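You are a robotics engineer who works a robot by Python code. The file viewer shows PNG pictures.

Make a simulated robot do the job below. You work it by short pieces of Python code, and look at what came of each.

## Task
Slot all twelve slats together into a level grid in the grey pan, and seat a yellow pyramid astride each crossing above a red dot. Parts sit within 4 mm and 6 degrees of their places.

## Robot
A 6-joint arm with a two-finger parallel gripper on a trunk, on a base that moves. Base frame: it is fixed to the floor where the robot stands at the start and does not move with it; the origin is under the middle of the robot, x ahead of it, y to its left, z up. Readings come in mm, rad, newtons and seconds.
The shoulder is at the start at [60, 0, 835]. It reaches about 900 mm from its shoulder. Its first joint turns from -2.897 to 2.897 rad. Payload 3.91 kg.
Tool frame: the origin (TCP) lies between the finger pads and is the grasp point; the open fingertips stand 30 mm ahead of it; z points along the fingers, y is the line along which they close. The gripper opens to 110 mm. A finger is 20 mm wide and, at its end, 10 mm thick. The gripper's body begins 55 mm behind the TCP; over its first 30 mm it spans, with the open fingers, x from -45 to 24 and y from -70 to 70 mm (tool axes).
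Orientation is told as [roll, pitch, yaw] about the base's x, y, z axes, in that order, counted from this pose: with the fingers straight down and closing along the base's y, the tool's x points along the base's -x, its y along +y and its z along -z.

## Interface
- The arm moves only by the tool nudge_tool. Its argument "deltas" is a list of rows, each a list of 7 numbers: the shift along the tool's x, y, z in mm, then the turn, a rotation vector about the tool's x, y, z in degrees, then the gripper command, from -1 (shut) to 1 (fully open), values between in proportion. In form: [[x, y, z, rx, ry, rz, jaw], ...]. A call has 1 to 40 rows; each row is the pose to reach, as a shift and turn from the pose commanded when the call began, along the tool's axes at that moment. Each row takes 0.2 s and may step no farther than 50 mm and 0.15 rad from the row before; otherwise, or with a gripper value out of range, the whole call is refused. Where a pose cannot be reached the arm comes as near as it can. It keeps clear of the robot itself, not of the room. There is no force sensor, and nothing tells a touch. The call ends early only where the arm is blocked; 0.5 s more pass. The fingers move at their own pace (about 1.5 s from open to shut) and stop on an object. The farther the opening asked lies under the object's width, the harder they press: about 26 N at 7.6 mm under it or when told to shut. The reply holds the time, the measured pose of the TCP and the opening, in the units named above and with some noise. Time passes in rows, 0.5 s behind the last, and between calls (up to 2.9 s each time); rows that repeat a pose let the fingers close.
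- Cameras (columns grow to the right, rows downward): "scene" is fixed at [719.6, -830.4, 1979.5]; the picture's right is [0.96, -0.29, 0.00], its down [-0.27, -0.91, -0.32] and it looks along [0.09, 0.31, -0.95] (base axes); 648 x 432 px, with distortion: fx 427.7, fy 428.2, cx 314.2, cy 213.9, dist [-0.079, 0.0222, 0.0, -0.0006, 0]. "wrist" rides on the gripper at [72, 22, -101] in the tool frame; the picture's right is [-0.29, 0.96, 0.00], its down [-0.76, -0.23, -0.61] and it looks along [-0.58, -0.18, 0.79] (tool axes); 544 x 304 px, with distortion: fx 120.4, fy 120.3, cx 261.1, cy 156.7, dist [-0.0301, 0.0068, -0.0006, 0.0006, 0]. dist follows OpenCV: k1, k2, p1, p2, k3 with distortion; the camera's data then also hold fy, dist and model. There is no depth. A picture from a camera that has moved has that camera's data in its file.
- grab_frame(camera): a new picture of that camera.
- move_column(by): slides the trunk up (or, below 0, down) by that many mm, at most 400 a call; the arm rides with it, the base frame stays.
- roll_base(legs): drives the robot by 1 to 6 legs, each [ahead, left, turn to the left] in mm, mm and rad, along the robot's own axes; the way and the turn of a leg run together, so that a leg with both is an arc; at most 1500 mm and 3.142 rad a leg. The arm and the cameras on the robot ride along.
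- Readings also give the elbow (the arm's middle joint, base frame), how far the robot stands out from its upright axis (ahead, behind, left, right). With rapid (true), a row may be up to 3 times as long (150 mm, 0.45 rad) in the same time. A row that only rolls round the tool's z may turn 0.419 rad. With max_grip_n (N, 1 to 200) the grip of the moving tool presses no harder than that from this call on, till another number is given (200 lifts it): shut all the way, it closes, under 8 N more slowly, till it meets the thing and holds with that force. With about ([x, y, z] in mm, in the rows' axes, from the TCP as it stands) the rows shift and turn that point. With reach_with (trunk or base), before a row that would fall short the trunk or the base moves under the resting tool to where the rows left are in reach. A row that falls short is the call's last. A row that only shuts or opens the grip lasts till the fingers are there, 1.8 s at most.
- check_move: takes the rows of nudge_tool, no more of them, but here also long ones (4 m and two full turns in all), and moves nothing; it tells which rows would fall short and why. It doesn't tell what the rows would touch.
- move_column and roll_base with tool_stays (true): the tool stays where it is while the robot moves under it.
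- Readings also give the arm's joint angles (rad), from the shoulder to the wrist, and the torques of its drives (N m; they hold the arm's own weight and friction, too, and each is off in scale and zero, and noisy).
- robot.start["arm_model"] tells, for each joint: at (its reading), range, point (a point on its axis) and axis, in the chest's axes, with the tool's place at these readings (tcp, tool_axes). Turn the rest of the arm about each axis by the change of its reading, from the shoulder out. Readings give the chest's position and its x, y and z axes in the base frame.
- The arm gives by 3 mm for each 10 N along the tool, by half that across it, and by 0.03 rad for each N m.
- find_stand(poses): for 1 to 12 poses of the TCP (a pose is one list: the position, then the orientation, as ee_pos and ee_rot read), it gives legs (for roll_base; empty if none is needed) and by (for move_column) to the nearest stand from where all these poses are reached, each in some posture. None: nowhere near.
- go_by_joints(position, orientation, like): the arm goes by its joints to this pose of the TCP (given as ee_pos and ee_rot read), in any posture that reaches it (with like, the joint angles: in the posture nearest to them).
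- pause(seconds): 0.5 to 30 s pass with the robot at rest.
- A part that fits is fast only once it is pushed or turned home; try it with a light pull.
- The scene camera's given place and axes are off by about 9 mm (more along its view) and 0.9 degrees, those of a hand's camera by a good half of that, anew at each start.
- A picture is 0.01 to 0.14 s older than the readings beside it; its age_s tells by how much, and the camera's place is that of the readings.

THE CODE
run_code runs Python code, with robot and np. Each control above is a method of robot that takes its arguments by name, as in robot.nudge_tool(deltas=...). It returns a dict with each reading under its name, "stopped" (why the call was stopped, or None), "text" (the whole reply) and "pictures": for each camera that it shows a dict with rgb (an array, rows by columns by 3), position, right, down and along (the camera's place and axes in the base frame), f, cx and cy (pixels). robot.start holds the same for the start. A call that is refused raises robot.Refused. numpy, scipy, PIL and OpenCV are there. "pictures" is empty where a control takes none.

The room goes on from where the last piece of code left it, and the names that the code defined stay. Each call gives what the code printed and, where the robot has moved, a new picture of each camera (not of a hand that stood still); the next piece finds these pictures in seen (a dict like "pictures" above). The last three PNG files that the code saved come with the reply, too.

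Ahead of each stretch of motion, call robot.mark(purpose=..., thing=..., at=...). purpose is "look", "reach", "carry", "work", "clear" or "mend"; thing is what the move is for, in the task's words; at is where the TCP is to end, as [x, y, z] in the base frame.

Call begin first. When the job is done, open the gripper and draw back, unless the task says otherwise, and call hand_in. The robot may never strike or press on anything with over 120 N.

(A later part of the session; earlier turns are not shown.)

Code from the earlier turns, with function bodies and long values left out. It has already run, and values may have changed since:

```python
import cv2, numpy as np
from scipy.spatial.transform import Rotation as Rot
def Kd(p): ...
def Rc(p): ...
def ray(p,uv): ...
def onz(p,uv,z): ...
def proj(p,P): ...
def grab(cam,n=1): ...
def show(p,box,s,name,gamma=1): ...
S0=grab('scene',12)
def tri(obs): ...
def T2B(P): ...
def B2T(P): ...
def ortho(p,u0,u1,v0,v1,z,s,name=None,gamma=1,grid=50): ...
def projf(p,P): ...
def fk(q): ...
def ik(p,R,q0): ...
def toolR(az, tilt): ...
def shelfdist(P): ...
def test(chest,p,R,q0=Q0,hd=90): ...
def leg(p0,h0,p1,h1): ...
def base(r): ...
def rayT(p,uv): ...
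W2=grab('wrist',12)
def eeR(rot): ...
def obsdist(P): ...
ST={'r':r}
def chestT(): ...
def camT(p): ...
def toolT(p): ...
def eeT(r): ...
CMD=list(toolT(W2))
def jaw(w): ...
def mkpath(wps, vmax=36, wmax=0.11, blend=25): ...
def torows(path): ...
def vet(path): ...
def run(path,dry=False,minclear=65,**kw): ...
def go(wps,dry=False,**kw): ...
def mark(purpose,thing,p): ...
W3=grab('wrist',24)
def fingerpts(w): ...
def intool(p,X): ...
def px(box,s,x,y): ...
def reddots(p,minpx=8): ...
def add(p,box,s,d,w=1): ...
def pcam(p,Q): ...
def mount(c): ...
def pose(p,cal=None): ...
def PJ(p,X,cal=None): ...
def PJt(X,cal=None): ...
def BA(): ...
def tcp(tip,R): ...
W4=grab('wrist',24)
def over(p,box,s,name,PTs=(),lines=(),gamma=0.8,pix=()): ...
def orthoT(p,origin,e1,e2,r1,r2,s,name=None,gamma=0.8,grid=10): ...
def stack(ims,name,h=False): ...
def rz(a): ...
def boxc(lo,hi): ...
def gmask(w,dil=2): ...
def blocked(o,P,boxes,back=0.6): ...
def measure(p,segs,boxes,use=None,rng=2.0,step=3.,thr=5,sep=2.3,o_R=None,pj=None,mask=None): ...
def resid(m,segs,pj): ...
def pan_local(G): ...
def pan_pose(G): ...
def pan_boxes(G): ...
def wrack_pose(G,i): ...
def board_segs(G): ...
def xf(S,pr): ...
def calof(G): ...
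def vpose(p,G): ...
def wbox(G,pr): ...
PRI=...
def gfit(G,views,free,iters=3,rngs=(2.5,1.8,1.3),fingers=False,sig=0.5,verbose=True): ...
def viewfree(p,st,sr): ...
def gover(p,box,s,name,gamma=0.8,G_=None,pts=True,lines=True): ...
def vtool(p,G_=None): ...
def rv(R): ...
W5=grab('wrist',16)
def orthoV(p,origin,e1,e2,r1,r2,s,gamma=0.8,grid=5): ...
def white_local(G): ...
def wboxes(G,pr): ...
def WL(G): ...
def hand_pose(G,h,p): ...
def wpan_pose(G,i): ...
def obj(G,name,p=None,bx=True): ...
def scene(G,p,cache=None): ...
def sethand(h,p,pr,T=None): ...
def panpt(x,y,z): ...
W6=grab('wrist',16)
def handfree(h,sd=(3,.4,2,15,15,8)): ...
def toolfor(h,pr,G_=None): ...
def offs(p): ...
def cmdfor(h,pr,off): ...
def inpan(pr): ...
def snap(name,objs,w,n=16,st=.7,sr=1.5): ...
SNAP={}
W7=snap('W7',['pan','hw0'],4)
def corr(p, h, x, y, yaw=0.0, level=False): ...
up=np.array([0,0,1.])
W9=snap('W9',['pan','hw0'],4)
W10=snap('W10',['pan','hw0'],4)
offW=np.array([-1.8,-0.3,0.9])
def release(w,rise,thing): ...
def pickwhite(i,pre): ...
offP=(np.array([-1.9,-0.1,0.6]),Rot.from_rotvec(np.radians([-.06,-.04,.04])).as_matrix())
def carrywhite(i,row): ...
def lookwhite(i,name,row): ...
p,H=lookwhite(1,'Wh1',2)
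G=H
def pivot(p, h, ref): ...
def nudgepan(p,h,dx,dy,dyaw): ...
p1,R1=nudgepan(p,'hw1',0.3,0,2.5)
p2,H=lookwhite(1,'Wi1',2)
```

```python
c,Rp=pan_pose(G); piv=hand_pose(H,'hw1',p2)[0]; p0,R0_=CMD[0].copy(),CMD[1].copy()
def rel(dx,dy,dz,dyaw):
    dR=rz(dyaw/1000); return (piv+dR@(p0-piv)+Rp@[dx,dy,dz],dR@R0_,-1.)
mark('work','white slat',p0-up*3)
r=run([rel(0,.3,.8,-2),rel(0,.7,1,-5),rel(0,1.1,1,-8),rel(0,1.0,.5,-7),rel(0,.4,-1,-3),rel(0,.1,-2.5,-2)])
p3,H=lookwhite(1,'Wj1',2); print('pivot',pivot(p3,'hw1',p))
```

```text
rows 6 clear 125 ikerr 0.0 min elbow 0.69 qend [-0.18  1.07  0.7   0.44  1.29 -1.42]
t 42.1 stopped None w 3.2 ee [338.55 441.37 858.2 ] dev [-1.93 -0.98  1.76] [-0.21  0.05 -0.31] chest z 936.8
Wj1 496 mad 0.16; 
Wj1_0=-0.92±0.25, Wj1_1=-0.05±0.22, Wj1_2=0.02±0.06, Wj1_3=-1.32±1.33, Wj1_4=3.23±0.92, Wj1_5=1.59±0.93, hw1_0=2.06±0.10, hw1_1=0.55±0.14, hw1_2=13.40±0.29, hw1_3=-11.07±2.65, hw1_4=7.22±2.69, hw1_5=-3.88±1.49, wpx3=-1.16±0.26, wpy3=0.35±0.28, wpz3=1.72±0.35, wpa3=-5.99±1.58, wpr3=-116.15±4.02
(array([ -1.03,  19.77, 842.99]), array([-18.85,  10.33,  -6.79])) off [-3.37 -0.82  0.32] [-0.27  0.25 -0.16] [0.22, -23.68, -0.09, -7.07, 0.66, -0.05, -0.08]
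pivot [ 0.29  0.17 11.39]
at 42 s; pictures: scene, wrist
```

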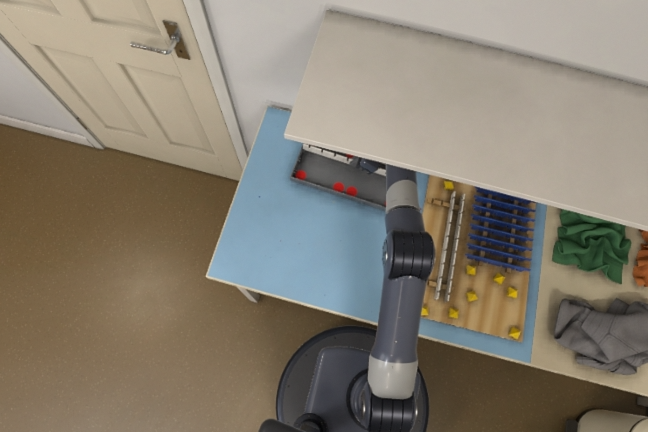

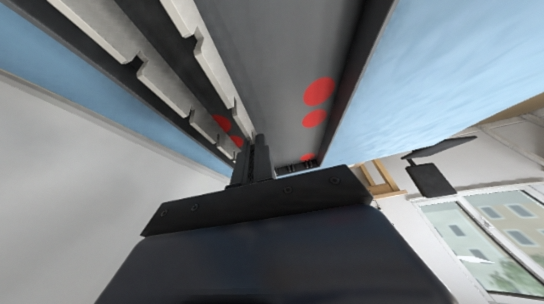

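```python
gover(p3,(60,0,400,200),4.5,'a.png',G_=H)
def initview(p,rng=(5,3,2)):
    G.update(gfit(G,[p],p['free'],rngs=rng,verbose=False))
initview(p3)
fr=['wpx3','wpy3','wpz3','wpa3','wpr3']
H=gfit(G,[p3],p3['free']+handfree('hw1',(.7,.3,.4,6,3,3))+fr); print(inpan(hand_pose(H,'hw1',p3)))
gover(p3,(60,0,400,200),4.5,'b.png',G_=H)
```

```text
Wj1 496 mad 0.16; 
Wj1_0=-0.92±0.25, Wj1_1=-0.05±0.22, Wj1_2=0.02±0.06, Wj1_3=-1.32±1.33, Wj1_4=3.23±0.92, Wj1_5=1.59±0.93, hw1_0=2.06±0.10, hw1_1=0.55±0.14, hw1_2=13.40±0.29, hw1_3=-11.07±2.65, hw1_4=7.22±2.69, hw1_5=-3.88±1.49, wpx3=-1.16±0.26, wpy3=0.35±0.28, wpz3=1.72±0.35, wpa3=-5.99±1.58, wpr3=-116.15±4.02
(array([ -1.03,  19.77, 842.99]), array([-18.84,  10.32,  -6.79]))
at 42 s; pictures: a.png, b.png
```

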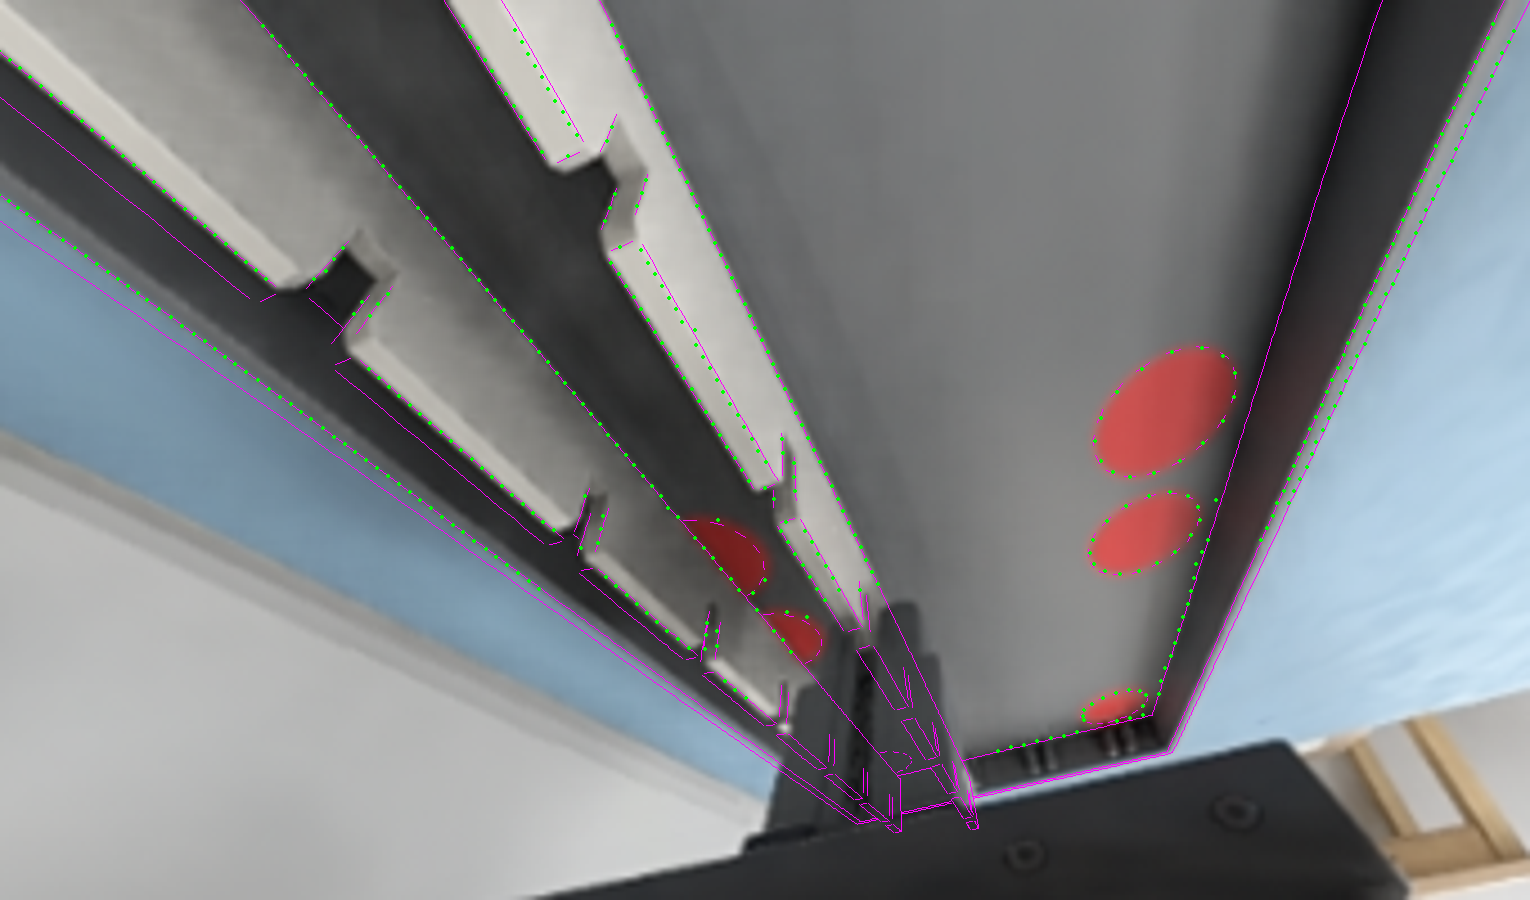

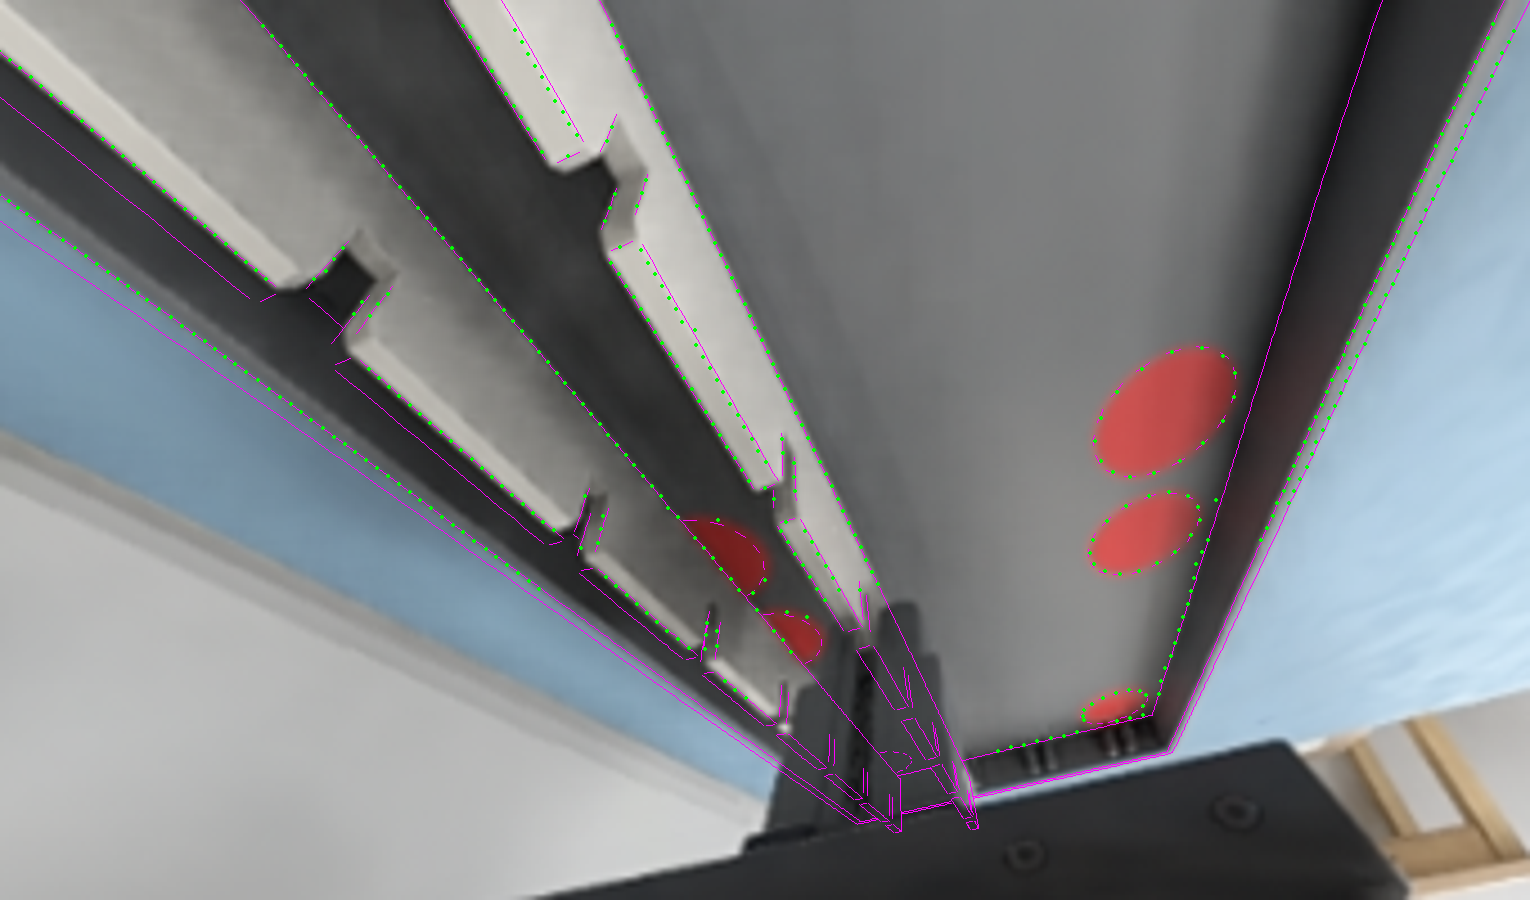

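```python
import itertools
def gradim(p):
    if '_g' not in p:
        a=cv2.GaussianBlur(p['rgb'].astype(np.float32),(0,0),0.7)
        p['_g']=(cv2.Sobel(a,cv2.CV_32F,1,0,ksize=3)/8,cv2.Sobel(a,cv2.CV_32F,0,1,ksize=3)/8)
    return p['_g']
def samples(p,H,only=None):
    o,Rr=vpose(p,H); S,Bx=scene(H,p); n0=0; sel=[]
    for n in p['objs']:
        k=len(obj(H,n,p,False)[0]); sel+=[only is None or n in only]*k
    si=[];tt=[]
    for i,(a,b) in enumerate(S):
        if not sel[i]: continue
        n=max(int(np.linalg.norm(b-a)/2.5),1); si+=[i]*n; tt+=list((np.arange(n)+.5)/n)
    si=np.array(si);tt=np.array(tt); X=S[si,0]+tt[:,None]*(S[si,1]-S[si,0]); Q=(X-o)@Rr; uv=pcam(p,Q); Hh,Wd=p['rgb'].shape[:2]
    ok=(Q[:,2]>10)&(uv[:,0]>4)&(uv[:,0]<Wd-5)&(uv[:,1]>4)&(uv[:,1]<Hh-5)&~blocked(o,X,Bx)
    ok&=p['mask'][np.clip(uv[:,1].astype(int),0,Hh-1),np.clip(uv[:,0].astype(int),0,Wd-1)]==0
    si,tt,X,uv=si[ok],tt[ok],X[ok],uv[ok]; e=S[si,1]-S[si,0]; e/=np.linalg.norm(e,axis=1)[:,None]
    tg=pcam(p,(X+e*.3-o)@Rr)-uv; w=np.linalg.norm(tg,axis=1); tg/=w[:,None]+1e-9
    return si,tt,np.c_[-tg[:,1],tg[:,0]],np.minimum(w/.3,1.5)
def coarse(p,H,grid,only=None,pen=0.0):
    H=dict(H); si,tt,nr,w=samples(p,H,only); gx,gy=gradim(p); keys=list(grid); base_=[H[k] for k in keys]; best=None
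    if len(si)==0: return H
    for d in itertools.product(*grid.values()):
        for k,b,x in zip(keys,base_,d): H[k]=b+x
        o,Rr=vpose(p,H); S=scene(H,p,{})[0]; X=S[si,0]+tt[:,None]*(S[si,1]-S[si,0]); uv=pcam(p,(X-o)@Rr).astype(np.float32)
        a=cv2.remap(gx,uv[None,:,0],uv[None,:,1],cv2.INTER_LINEAR)[0]; b=cv2.remap(gy,uv[None,:,0],uv[None,:,1],cv2.INTER_LINEAR)[0]
        g=np.sqrt(((a*nr[:,:1]+b*nr[:,1:])**2).mean(1)); sc=(w*np.sqrt(g)).sum()
        if best is None or sc>best[0]: best=(sc,d)
    for k,b,x in zip(keys,base_,best[1]): H[k]=b+x
    return H
def initview(p):
    n=p['name']; g=np.arange(-2.1,2.2,.7)
    for i in range(6): G[f'{n}_{i}']=0.
    G.update(coarse(p,G,{f'{n}_{i}':g for i in range(3)},only=[o for o in p['objs'] if o[0]!='h']))
def lookwhite(i,name,row,p=None):
    h=f'hw{i}'; p=p or snap(name,['pan',h]+[f'wp{k}' for k in range(row+1,4)],4); initview(p)
    fr=[f'wp{c}{k}' for k in range(row+1,4) for c in 'xyzar']
    for k in fr: PRI[k]=(0,{'x':.7,'y':.5,'z':.7,'a':3,'r':20}[k[2]])
    H=gfit(G,[p],p['free']+handfree(h,(.7,.3,.4,6,3,3))+fr,rngs=(1.8,1.5,1.2))
    print(inpan(hand_pose(H,h,p)),'off',vtool(p,H)[0]-CMD[0],rv(vtool(p,H)[1]@CMD[1].T),ST['r']['joint torques'])
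    return p,H
p3,H=lookwhite(1,'Wj1',2,p3)
```

```text
Wj1 629 mad 0.20; 
Wj1_0=0.20±0.23, Wj1_1=1.08±0.22, Wj1_2=1.82±0.06, Wj1_3=0.67±1.28, Wj1_4=1.15±0.85, Wj1_5=3.73±0.89, hw1_0=2.05±0.10, hw1_1=0.55±0.14, hw1_2=13.40±0.29, hw1_3=-11.13±2.65, hw1_4=7.21±2.69, hw1_5=-3.86±1.49, wpx3=-0.09±0.24, wpy3=0.26±0.24, wpz3=0.27±0.28, wpa3=-3.68±1.37, wpr3=0.31±3.28
(array([  0.09,  20.89, 844.63]), array([-16.77,   8.38,  -4.64])) off [-2.2   0.21  1.97] [-0.16  0.13 -0.04] [0.22, -23.68, -0.09, -7.07, 0.66, -0.05, -0.08]
at 42 s; pictures: none, as the robot has not moved
```

```python
G=H
def seatwhite(p,H,h):
    z=inpan(hand_pose(H,h,p))[0][2]; d=z-835.2; p0,R0_=CMD[0].copy(),CMD[1].copy()
    mark('carry','white slat',p0-up*d)
    path=[(p0-up*d*f,R0_,-1.) for f in (.25,.6,.88,1)]+[(p0-up*d,R0_,jaw(14))]
    return run(path)
r=seatwhite(p3,H,'hw1')
mark('clear','white slat',CMD[0]+up*42)
offW=np.array([-1.3,-0.8,1.0])
p=pickwhite(2,[(CMD[0]+up*42,CMD[1],14,18,16)])
Sx=grab('scene',8)
a=S0['rgb'][150:215,288:345].mean(2).astype(np.float32); b=Sx['rgb'][150:215,288:345].mean(2).astype(np.float32)
stack([show(S0,(280,135,420,220),6,'a.png'),show(Sx,(280,135,420,220),6,'a.png')],'a.png')
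Sx.update(name='Sx',mask=S0['mask'],objs=['pan'])
for q in (S0,Sx):
    q2=dict(q);q2['objs']=['pan']; K=gfit(G,[q2],['pu','pv','pa'])
```

```text
rows 5 clear 127 ikerr 0.0 min elbow 0.70 qend [-0.18  1.08  0.71  0.44  1.27 -1.43]
t 43.5 stopped None w 14.1 ee [339.93 440.11 848.7 ] dev [-0.55 -2.24  1.69] [ 0.11  0.14 -0.11] chest z 936.8
rows 22 clear 93 ikerr 0.0 min elbow 0.68 qend [ 0.26  0.47  1.83  0.26  0.44 -0.48]
t 49.2 stopped None w 3.1 ee [635.4  260.14 848.6 ] dev [-1.45 -1.3   2.96] [-0.02 -0.1   0.13] chest z 937.2
Wg2 595 mad 0.18; 
Wg2_0=0.40±0.09, Wg2_1=0.23±0.09, Wg2_2=-0.87±0.07, Wg2_3=-0.52±0.77, Wg2_4=2.07±0.65, Wg2_5=-0.39±0.59, wu2=635.81±0.14, wv2=271.43±0.09, wa2=1.50±1.49
hand [ 2.59  0.07 13.6  -0.12  1.44 -1.39] off [-1.08 -0.09  1.41]
S0 81 mad 0.26; 
pu=325.96±0.37, pv=422.42±0.26, pa=-74.39±2.44
Sx 81 mad 0.22; 
pu=326.44±0.37, pv=422.26±0.26, pa=-76.22±2.52
at 49 s; pictures: scene, wrist, a.png
```

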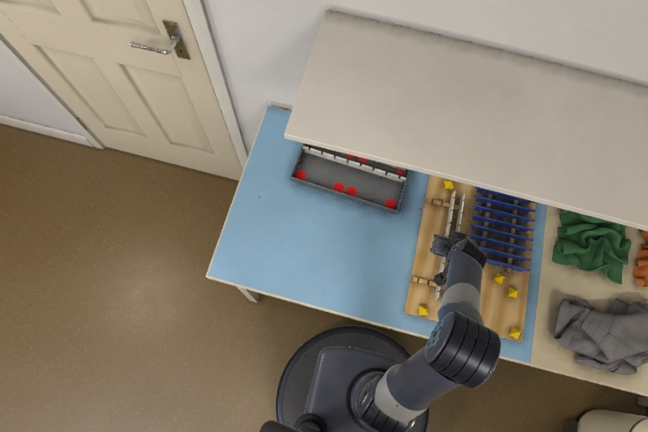

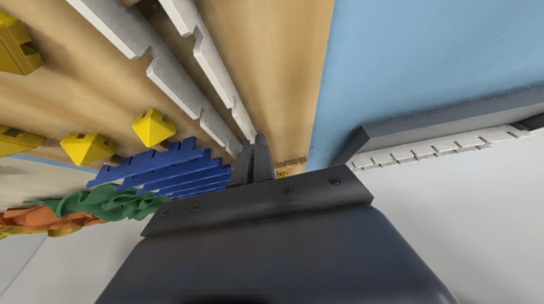

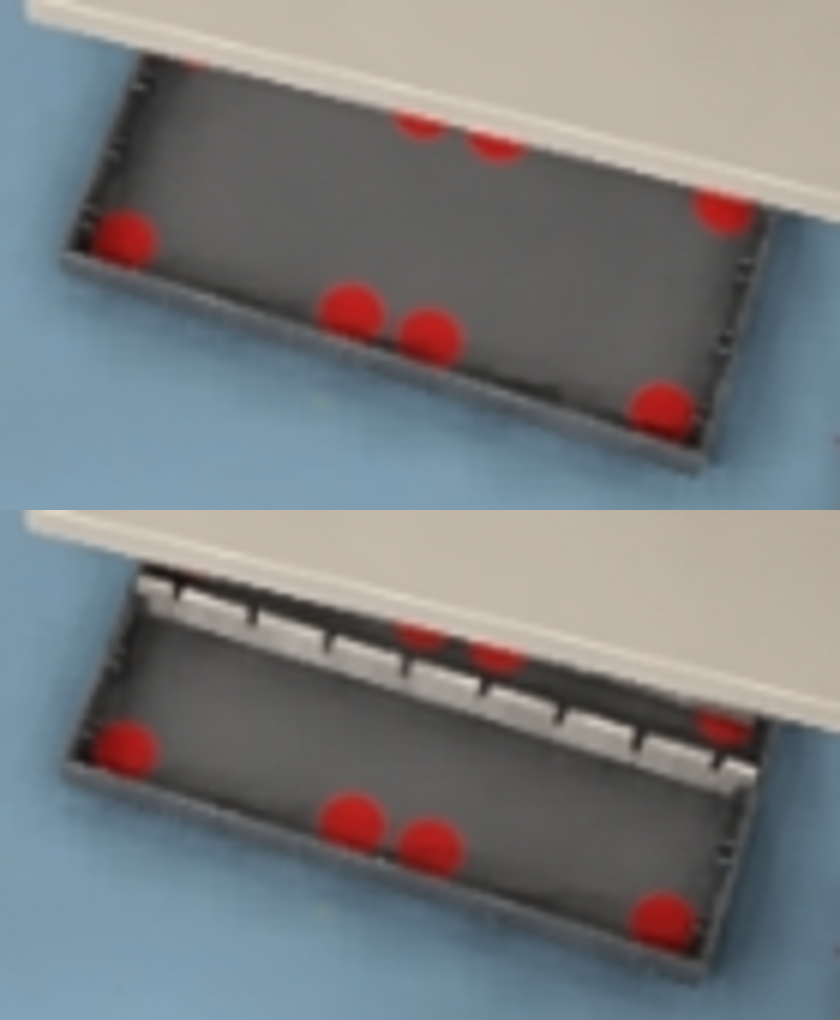

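```python
offP=(np.array([-2.1,0.1,1.3]),Rot.from_rotvec(np.radians([-.15,0,0.02])).as_matrix())
r=carrywhite(2,1)
p,H=lookwhite(2,'Wh2',1)
gover(p,(60,0,460,200),4,'a.png',G_=H)
```

```text
rows 20 clear 91 ikerr 0.0 min elbow 0.90 qend [-0.2   0.93  0.91  0.45  1.21 -1.44]
t 54.4 stopped None w 3.1 ee [336.24 400.54 875.2 ] dev [-0.51 -1.55  2.16] [-0.05 -0.   -0.31] chest z 936.8
Wh2 792 mad 0.17; 
Wh2_0=0.77±0.25, Wh2_1=-0.16±0.20, Wh2_2=0.84±0.14, Wh2_3=0.08±1.28, Wh2_4=-1.35±0.99, Wh2_5=2.58±0.90, hw2_0=2.44±0.10, hw2_1=0.32±0.14, hw2_2=13.38±0.29, hw2_3=-9.76±2.61, hw2_4=3.24±2.66, hw2_5=-2.06±1.48, wpx2=0.16±0.22, wpy2=-0.25±0.23, wpz2=-0.07±0.32, wpa2=-1.53±1.39, wpr2=-4.17±3.46, wpx3=-0.24±0.23, wpy3=0.23±0.33, wpz3=0.31±0.31, wpa3=-3.24±1.57, wpr3=0.06±4.04
(array([ -0.02, -20.38, 861.05]), array([-7.07,  3.02, -2.54])) off [-2.   -0.54  1.83] [ 0.    0.06 -0.09] [0.33, -21.22, -0.1, -7.23, 0.48, 0.11, -0.01]
at 54 s; pictures: scene, wrist, a.png
```

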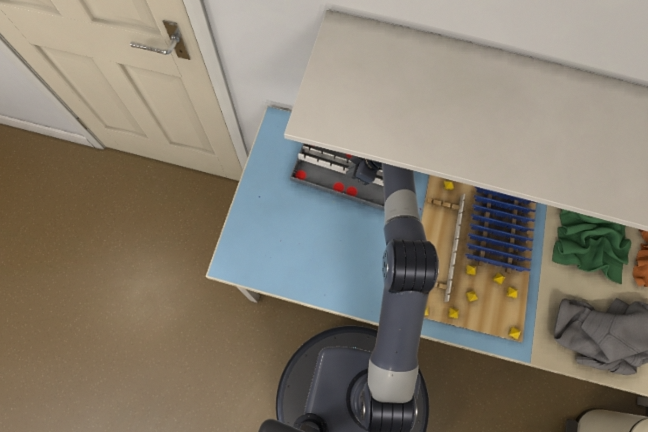

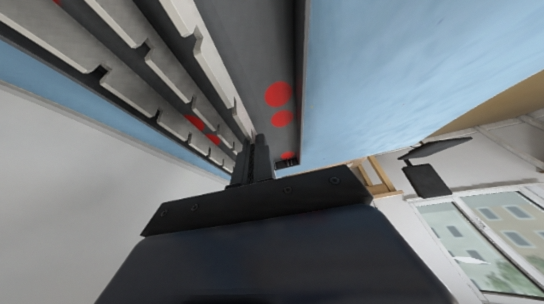

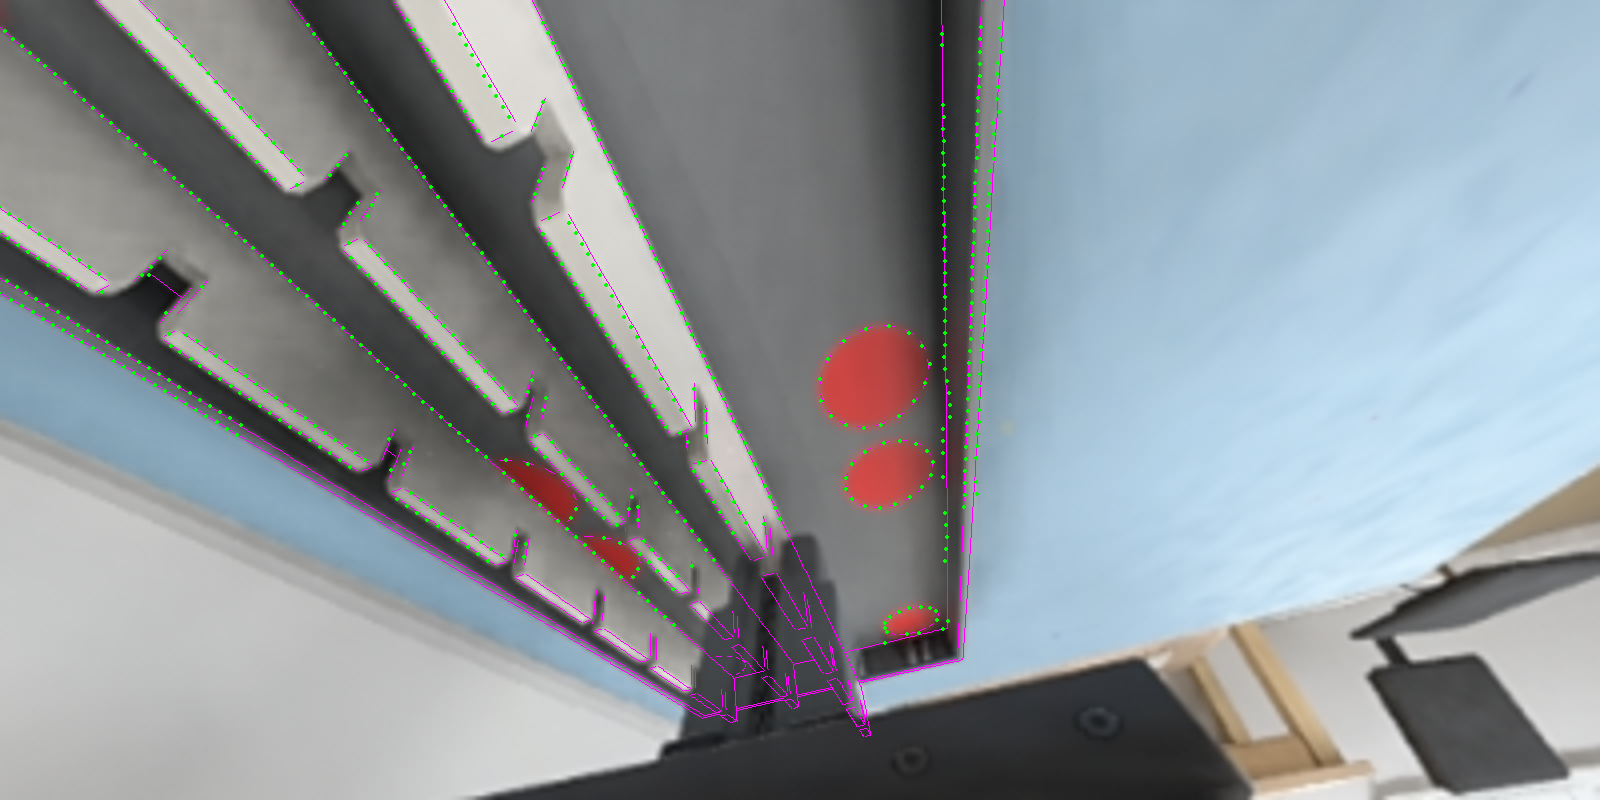

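```python
G=H
p1,R1=nudgepan(p,'hw2',0.0,0.8,0)
r=run([(p1-up*d,R1,-1.) for d in (1,3,6,9,12,14.5)])
p2,H=lookwhite(2,'Wi2',1); print('pivot',pivot(p2,'hw2',p))
```

```text
rows 6 clear 108 ikerr 0.0 min elbow 0.91 qend [-0.2   0.95  0.93  0.45  1.18 -1.45]
t 55.8 stopped None w 3.1 ee [335.56 401.06 859.8 ] dev [-1.25 -1.83  1.26] [-0.05 -0.   -0.31] chest z 936.8
Wi2 779 mad 0.20; 
Wi2_0=-0.44±0.26, Wi2_1=1.03±0.19, Wi2_2=2.19±0.13, Wi2_3=1.39±1.28, Wi2_4=-0.85±0.95, Wi2_5=4.01±0.92, hw2_0=2.37±0.10, hw2_1=0.50±0.14, hw2_2=13.21±0.29, hw2_3=-12.81±2.61, hw2_4=4.60±2.67, hw2_5=-1.37±1.48, wpx2=0.36±0.23, wpy2=-0.18±0.25, wpz2=0.04±0.30, wpa2=-2.10±1.41, wpr2=-4.06±3.45, wpx3=0.00±0.25, wpy3=0.36±0.30, wpz3=0.32±0.25, wpa3=-3.76±1.64, wpr3=-1.51±4.16
(array([  0.47, -19.7 , 847.11]), array([-11.29,   4.4 ,  -1.85])) off [-1.46 -0.86  2.56] [-0.06  0.06 -0.09] [0.42, -21.92, 0.0, -6.8, 0.58, -0.03, -0.06]
pivot [ 0.06  0.09 -1.98]
at 56 s; pictures: scene, wrist
```

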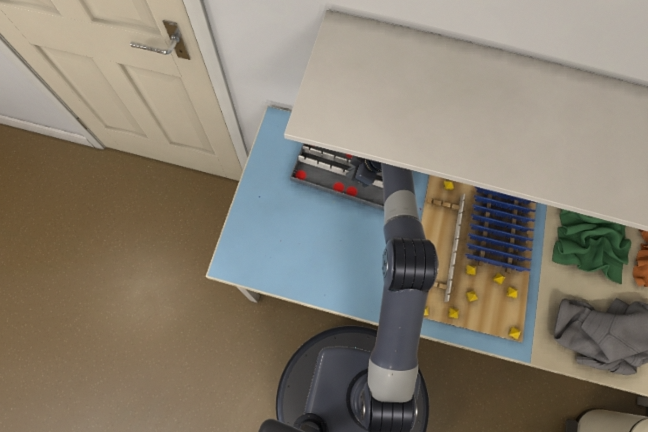

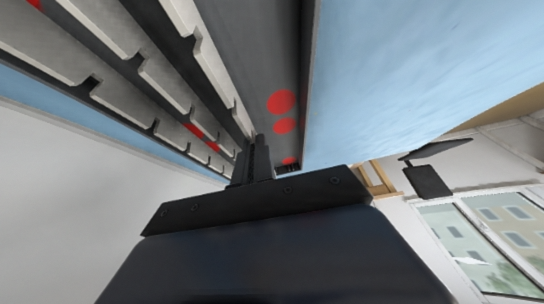

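```python
G=H
r=seatwhite(p2,H,'hw2')
mark('clear','white slat',CMD[0]+up*42)
p=pickwhite(3,[(CMD[0]+up*42,CMD[1],14,18,16)])
assert ST['r']['width']>2.5 and abs(G['hw3_0']-2.5)<2.5
offP=(np.array([-2.0,-0.9,1.8]),Rot.from_rotvec(np.radians([-.05,0.04,0.0])).as_matrix())
r=carrywhite(3,0)
p,H=lookwhite(3,'Wh3',0)
gover(p,(0,0,400,200),4,'a.png',G_=H)
```

```text
rows 5 clear 117 ikerr 0.0 min elbow 0.93 qend [-0.2   0.96  0.94  0.46  1.16 -1.47]
t 57.1 stopped None w 14.0 ee [334.81 401.89 849.5 ] dev [-2.   -1.    2.88] [-0.16  0.01 -0.03] chest z 936.9
rows 22 clear 94 ikerr 0.0 min elbow 0.91 qend [ 0.34  0.48  1.8   0.31  0.47 -0.59]
t 62.7 stopped None w 3.1 ee [663.66 259.64 848.1 ] dev [-1.3  -1.94  2.46] [-0.02  0.05  0.09] chest z 935.8
Wg3 405 mad 0.28; 
Wg3_0=0.69±0.22, Wg3_1=0.88±0.43, Wg3_2=-0.44±0.33, Wg3_3=-3.02±0.93, Wg3_4=-1.44±0.86, Wg3_5=0.55±1.02, wu3=663.74±0.30, wv3=270.88±0.42, wa3=1.85±1.82
hand [ 2.4   0.32 13.38 -0.09  2.56 -1.78] off [-1.51 -0.95  1.65]
rows 20 clear 94 ikerr 0.0 min elbow 1.09 qend [-0.22  0.83  1.1   0.46  1.12 -1.46]
t 67.2 stopped None w 3.1 ee [331.9  361.63 873.3 ] dev [-1.95 -1.21  0.53] [ 0.09 -0.19  0.08] chest z 937.7
Wh3 837 mad 0.19; 
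Wh3_0=0.66±0.30, Wh3_1=-0.20±0.14, Wh3_2=1.58±0.22, Wh3_3=-0.40±1.23, Wh3_4=-1.37±1.16, Wh3_5=2.45±0.95, hw3_0=2.26±0.10, hw3_1=0.47±0.14, hw3_2=13.33±0.29, hw3_3=-12.35±2.60, hw3_4=3.48±2.67, hw3_5=-1.32±1.48, wpx1=0.21±0.25, wpy1=0.50±0.22, wpz1=0.41±0.33, wpa1=-1.24±1.39, wpr1=-3.84±3.43, wpx2=0.34±0.26, wpy2=-0.33±0.30, wpz2=0.15±0.30, wpa2=-2.21±1.59, wpr2=-5.12±3.92, wpx3=-0.04±0.27, wpy3=-0.12±0.38, wpz3=0.48±0.29, wpa3=-1.43±2.15, wpr3=-0.09±5.38
(array([ -0.64, -58.89, 860.2 ]), array([-9.03, -1.55,  5.09])) off [-2.45  0.26  1.33] [ 0.12 -0.11  0.27] [0.56, -20.49, -0.04, -6.54, 0.52, 0.01, -0.02]
at 67 s; pictures: scene, wrist, a.png
```

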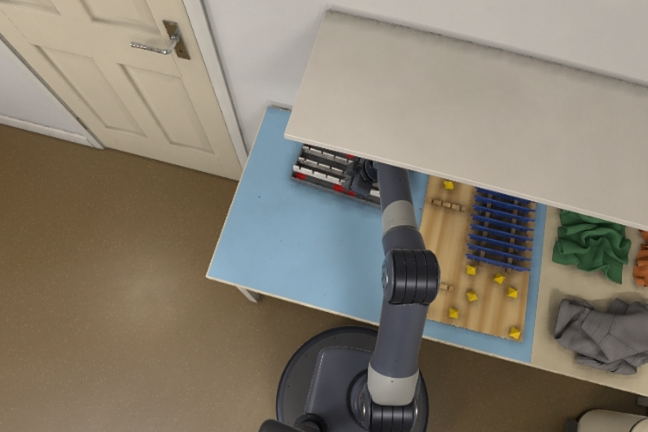

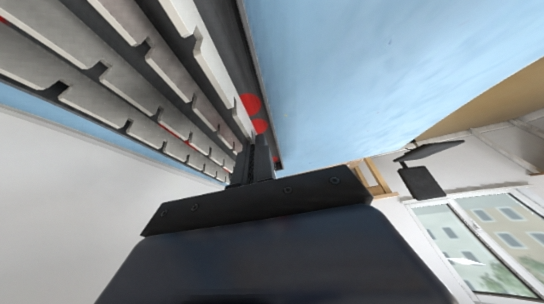

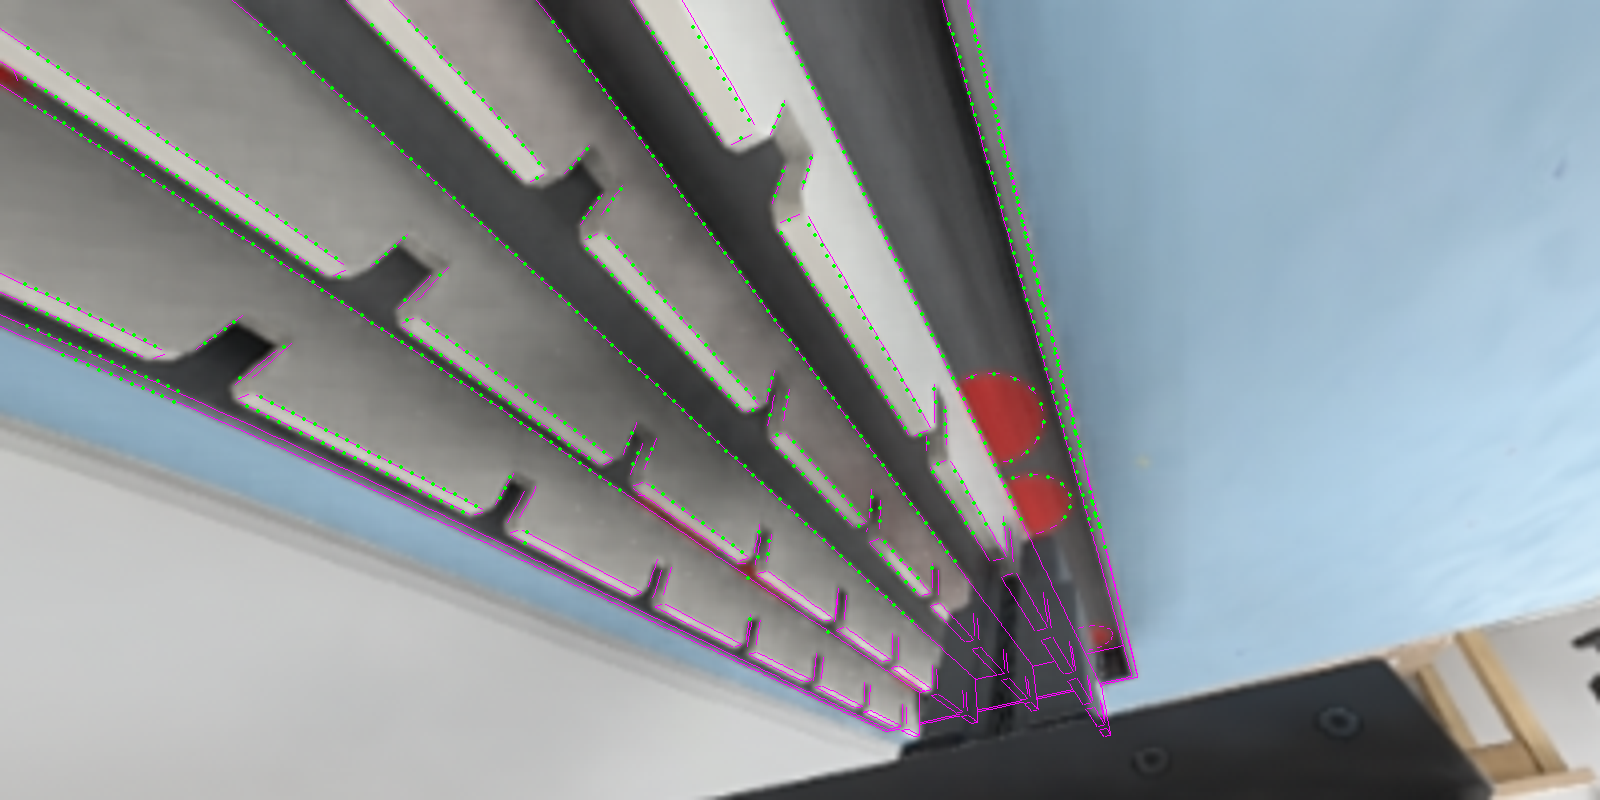

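```python
G=H
p1,R1=nudgepan(p,'hw3',0.7,-0.9,-6.5)
r=run([(p1-up*d,R1,-1.) for d in (0.5,2,5,8,11,13.7)])
p2,H=lookwhite(3,'Wi3',0); print('pivot',pivot(p2,'hw3',p))
```

```text
rows 6 clear 104 ikerr 0.0 min elbow 1.12 qend [-0.22  0.84  1.13  0.47  1.09 -1.48]
t 69.3 stopped None w 3.1 ee [332.75 359.33 861.7 ] dev [-1.73 -2.47  2.63] [-0.02 -0.18 -0.07] chest z 937.6
Wi3 693 mad 0.13; 
Wi3_0=-0.76±0.31, Wi3_1=0.29±0.13, Wi3_2=0.84±0.24, Wi3_3=0.74±1.29, Wi3_4=-0.56±1.16, Wi3_5=1.69±1.00, hw3_0=2.54±0.10, hw3_1=0.53±0.14, hw3_2=13.23±0.29, hw3_3=-8.39±2.58, hw3_4=5.38±2.67, hw3_5=-4.03±1.47, wpx1=0.35±0.28, wpy1=0.58±0.24, wpz1=0.43±0.32, wpa1=-1.04±1.42, wpr1=-1.84±3.49, wpx2=0.43±0.28, wpy2=-0.13±0.28, wpz2=0.05±0.26, wpa2=-3.01±1.63, wpr2=-3.67±4.01, wpx3=0.00±0.29, wpy3=0.09±0.38, wpz3=0.13±0.28, wpa3=-0.31±2.71, wpr3=7.96±9.75
(array([  0.89, -59.9 , 847.3 ]), array([-7.38, -0.48, -6.37])) off [-1.93  0.08  2.24] [-0.01 -0.15  0.14] [0.78, -20.5, -0.05, -6.72, 0.56, 0.08, -0.08]
pivot [ 0.23  0.36 11.21]
at 69 s; pictures: scene, wrist
```

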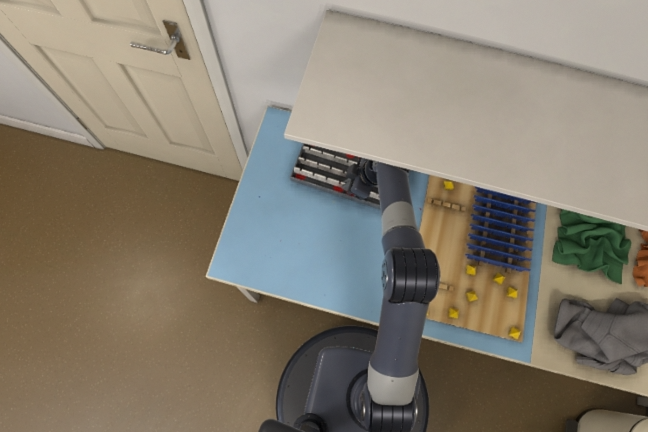

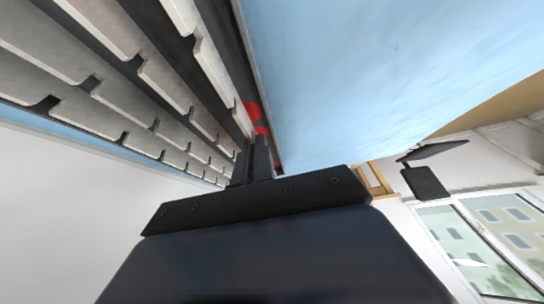

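```python
G=H
z=inpan(hand_pose(H,'hw3',p2))[0][2]; d=z-835.2; p0,R0_=CMD[0].copy(),CMD[1].copy(); c,Rp=pan_pose(G)
path=[(p0-up*d*f-Rp[:,0]*0.55*f,R0_,-1.) for f in (.25,.6,.88,1)]; path.append((path[-1][0],R0_,jaw(14)))
r=run(path)
pw=snap('Ww',['pan','wp0','wp1','wp2','wp3'],14); initview(pw)
fr=[f'wp{c}{k}' for k in range(4) for c in 'xyzar']
for k in fr: PRI[k]=(0,{'x':.7,'y':.5,'z':.7,'a':3,'r':20}[k[2]])
G=gfit(G,[pw],pw['free']+fr,rngs=(1.8,1.5,1.2))
g3=SNAP['Wg3']
show(g3,(60,100,260,220),8,'a.png',0.7)
stack([orthoV(q,(0,0,833.4),(1,0,0),(0,1,0),(680,900),(235,480),3,gamma=0.6,grid=20) for q in (W2,S0)],'b.png',h=True)
stack([orthoV(q,(0,247,0),(1,0,0),(0,0,1),(680,900),(795,845),7,gamma=0.6,grid=10) for q in (W3,W4,SNAP['Wg2'],g3)],'c.png')
```

```text
rows 5 clear 114 ikerr 0.0 min elbow 1.13 qend [-0.22  0.86  1.14  0.48  1.06 -1.49]
t 70.6 stopped None w 14.4 ee [330.54 359.84 850.9 ] dev [-3.39 -2.01  3.93] [-0.02 -0.24 -0.07] chest z 937.7
Ww 662 mad 0.15; 
Ww_0=0.13±0.30, Ww_1=0.45±0.12, Ww_2=0.81±0.31, Ww_3=-0.12±1.39, Ww_4=-1.00±1.18, Ww_5=1.99±1.03, wpx0=0.16±0.29, wpy0=-0.17±0.18, wpz0=-0.35±0.41, wpa0=-3.25±1.51, wpr0=2.02±3.06, wpx1=-0.11±0.28, wpy1=0.37±0.24, wpz1=-0.01±0.35, wpa1=-1.98±1.48, wpr1=1.82±3.51, wpx2=-0.06±0.29, wpy2=-0.19±0.26, wpz2=-0.55±0.32, wpa2=-3.99±1.72, wpr2=-2.02±4.25, wpx3=-0.50±0.30, wpy3=0.13±0.39, wpz3=-0.66±0.35, wpa3=-0.65±2.85, wpr3=1.32±10.02
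at 71 s; pictures: scene, wrist, a.png, b.png, c.png
```

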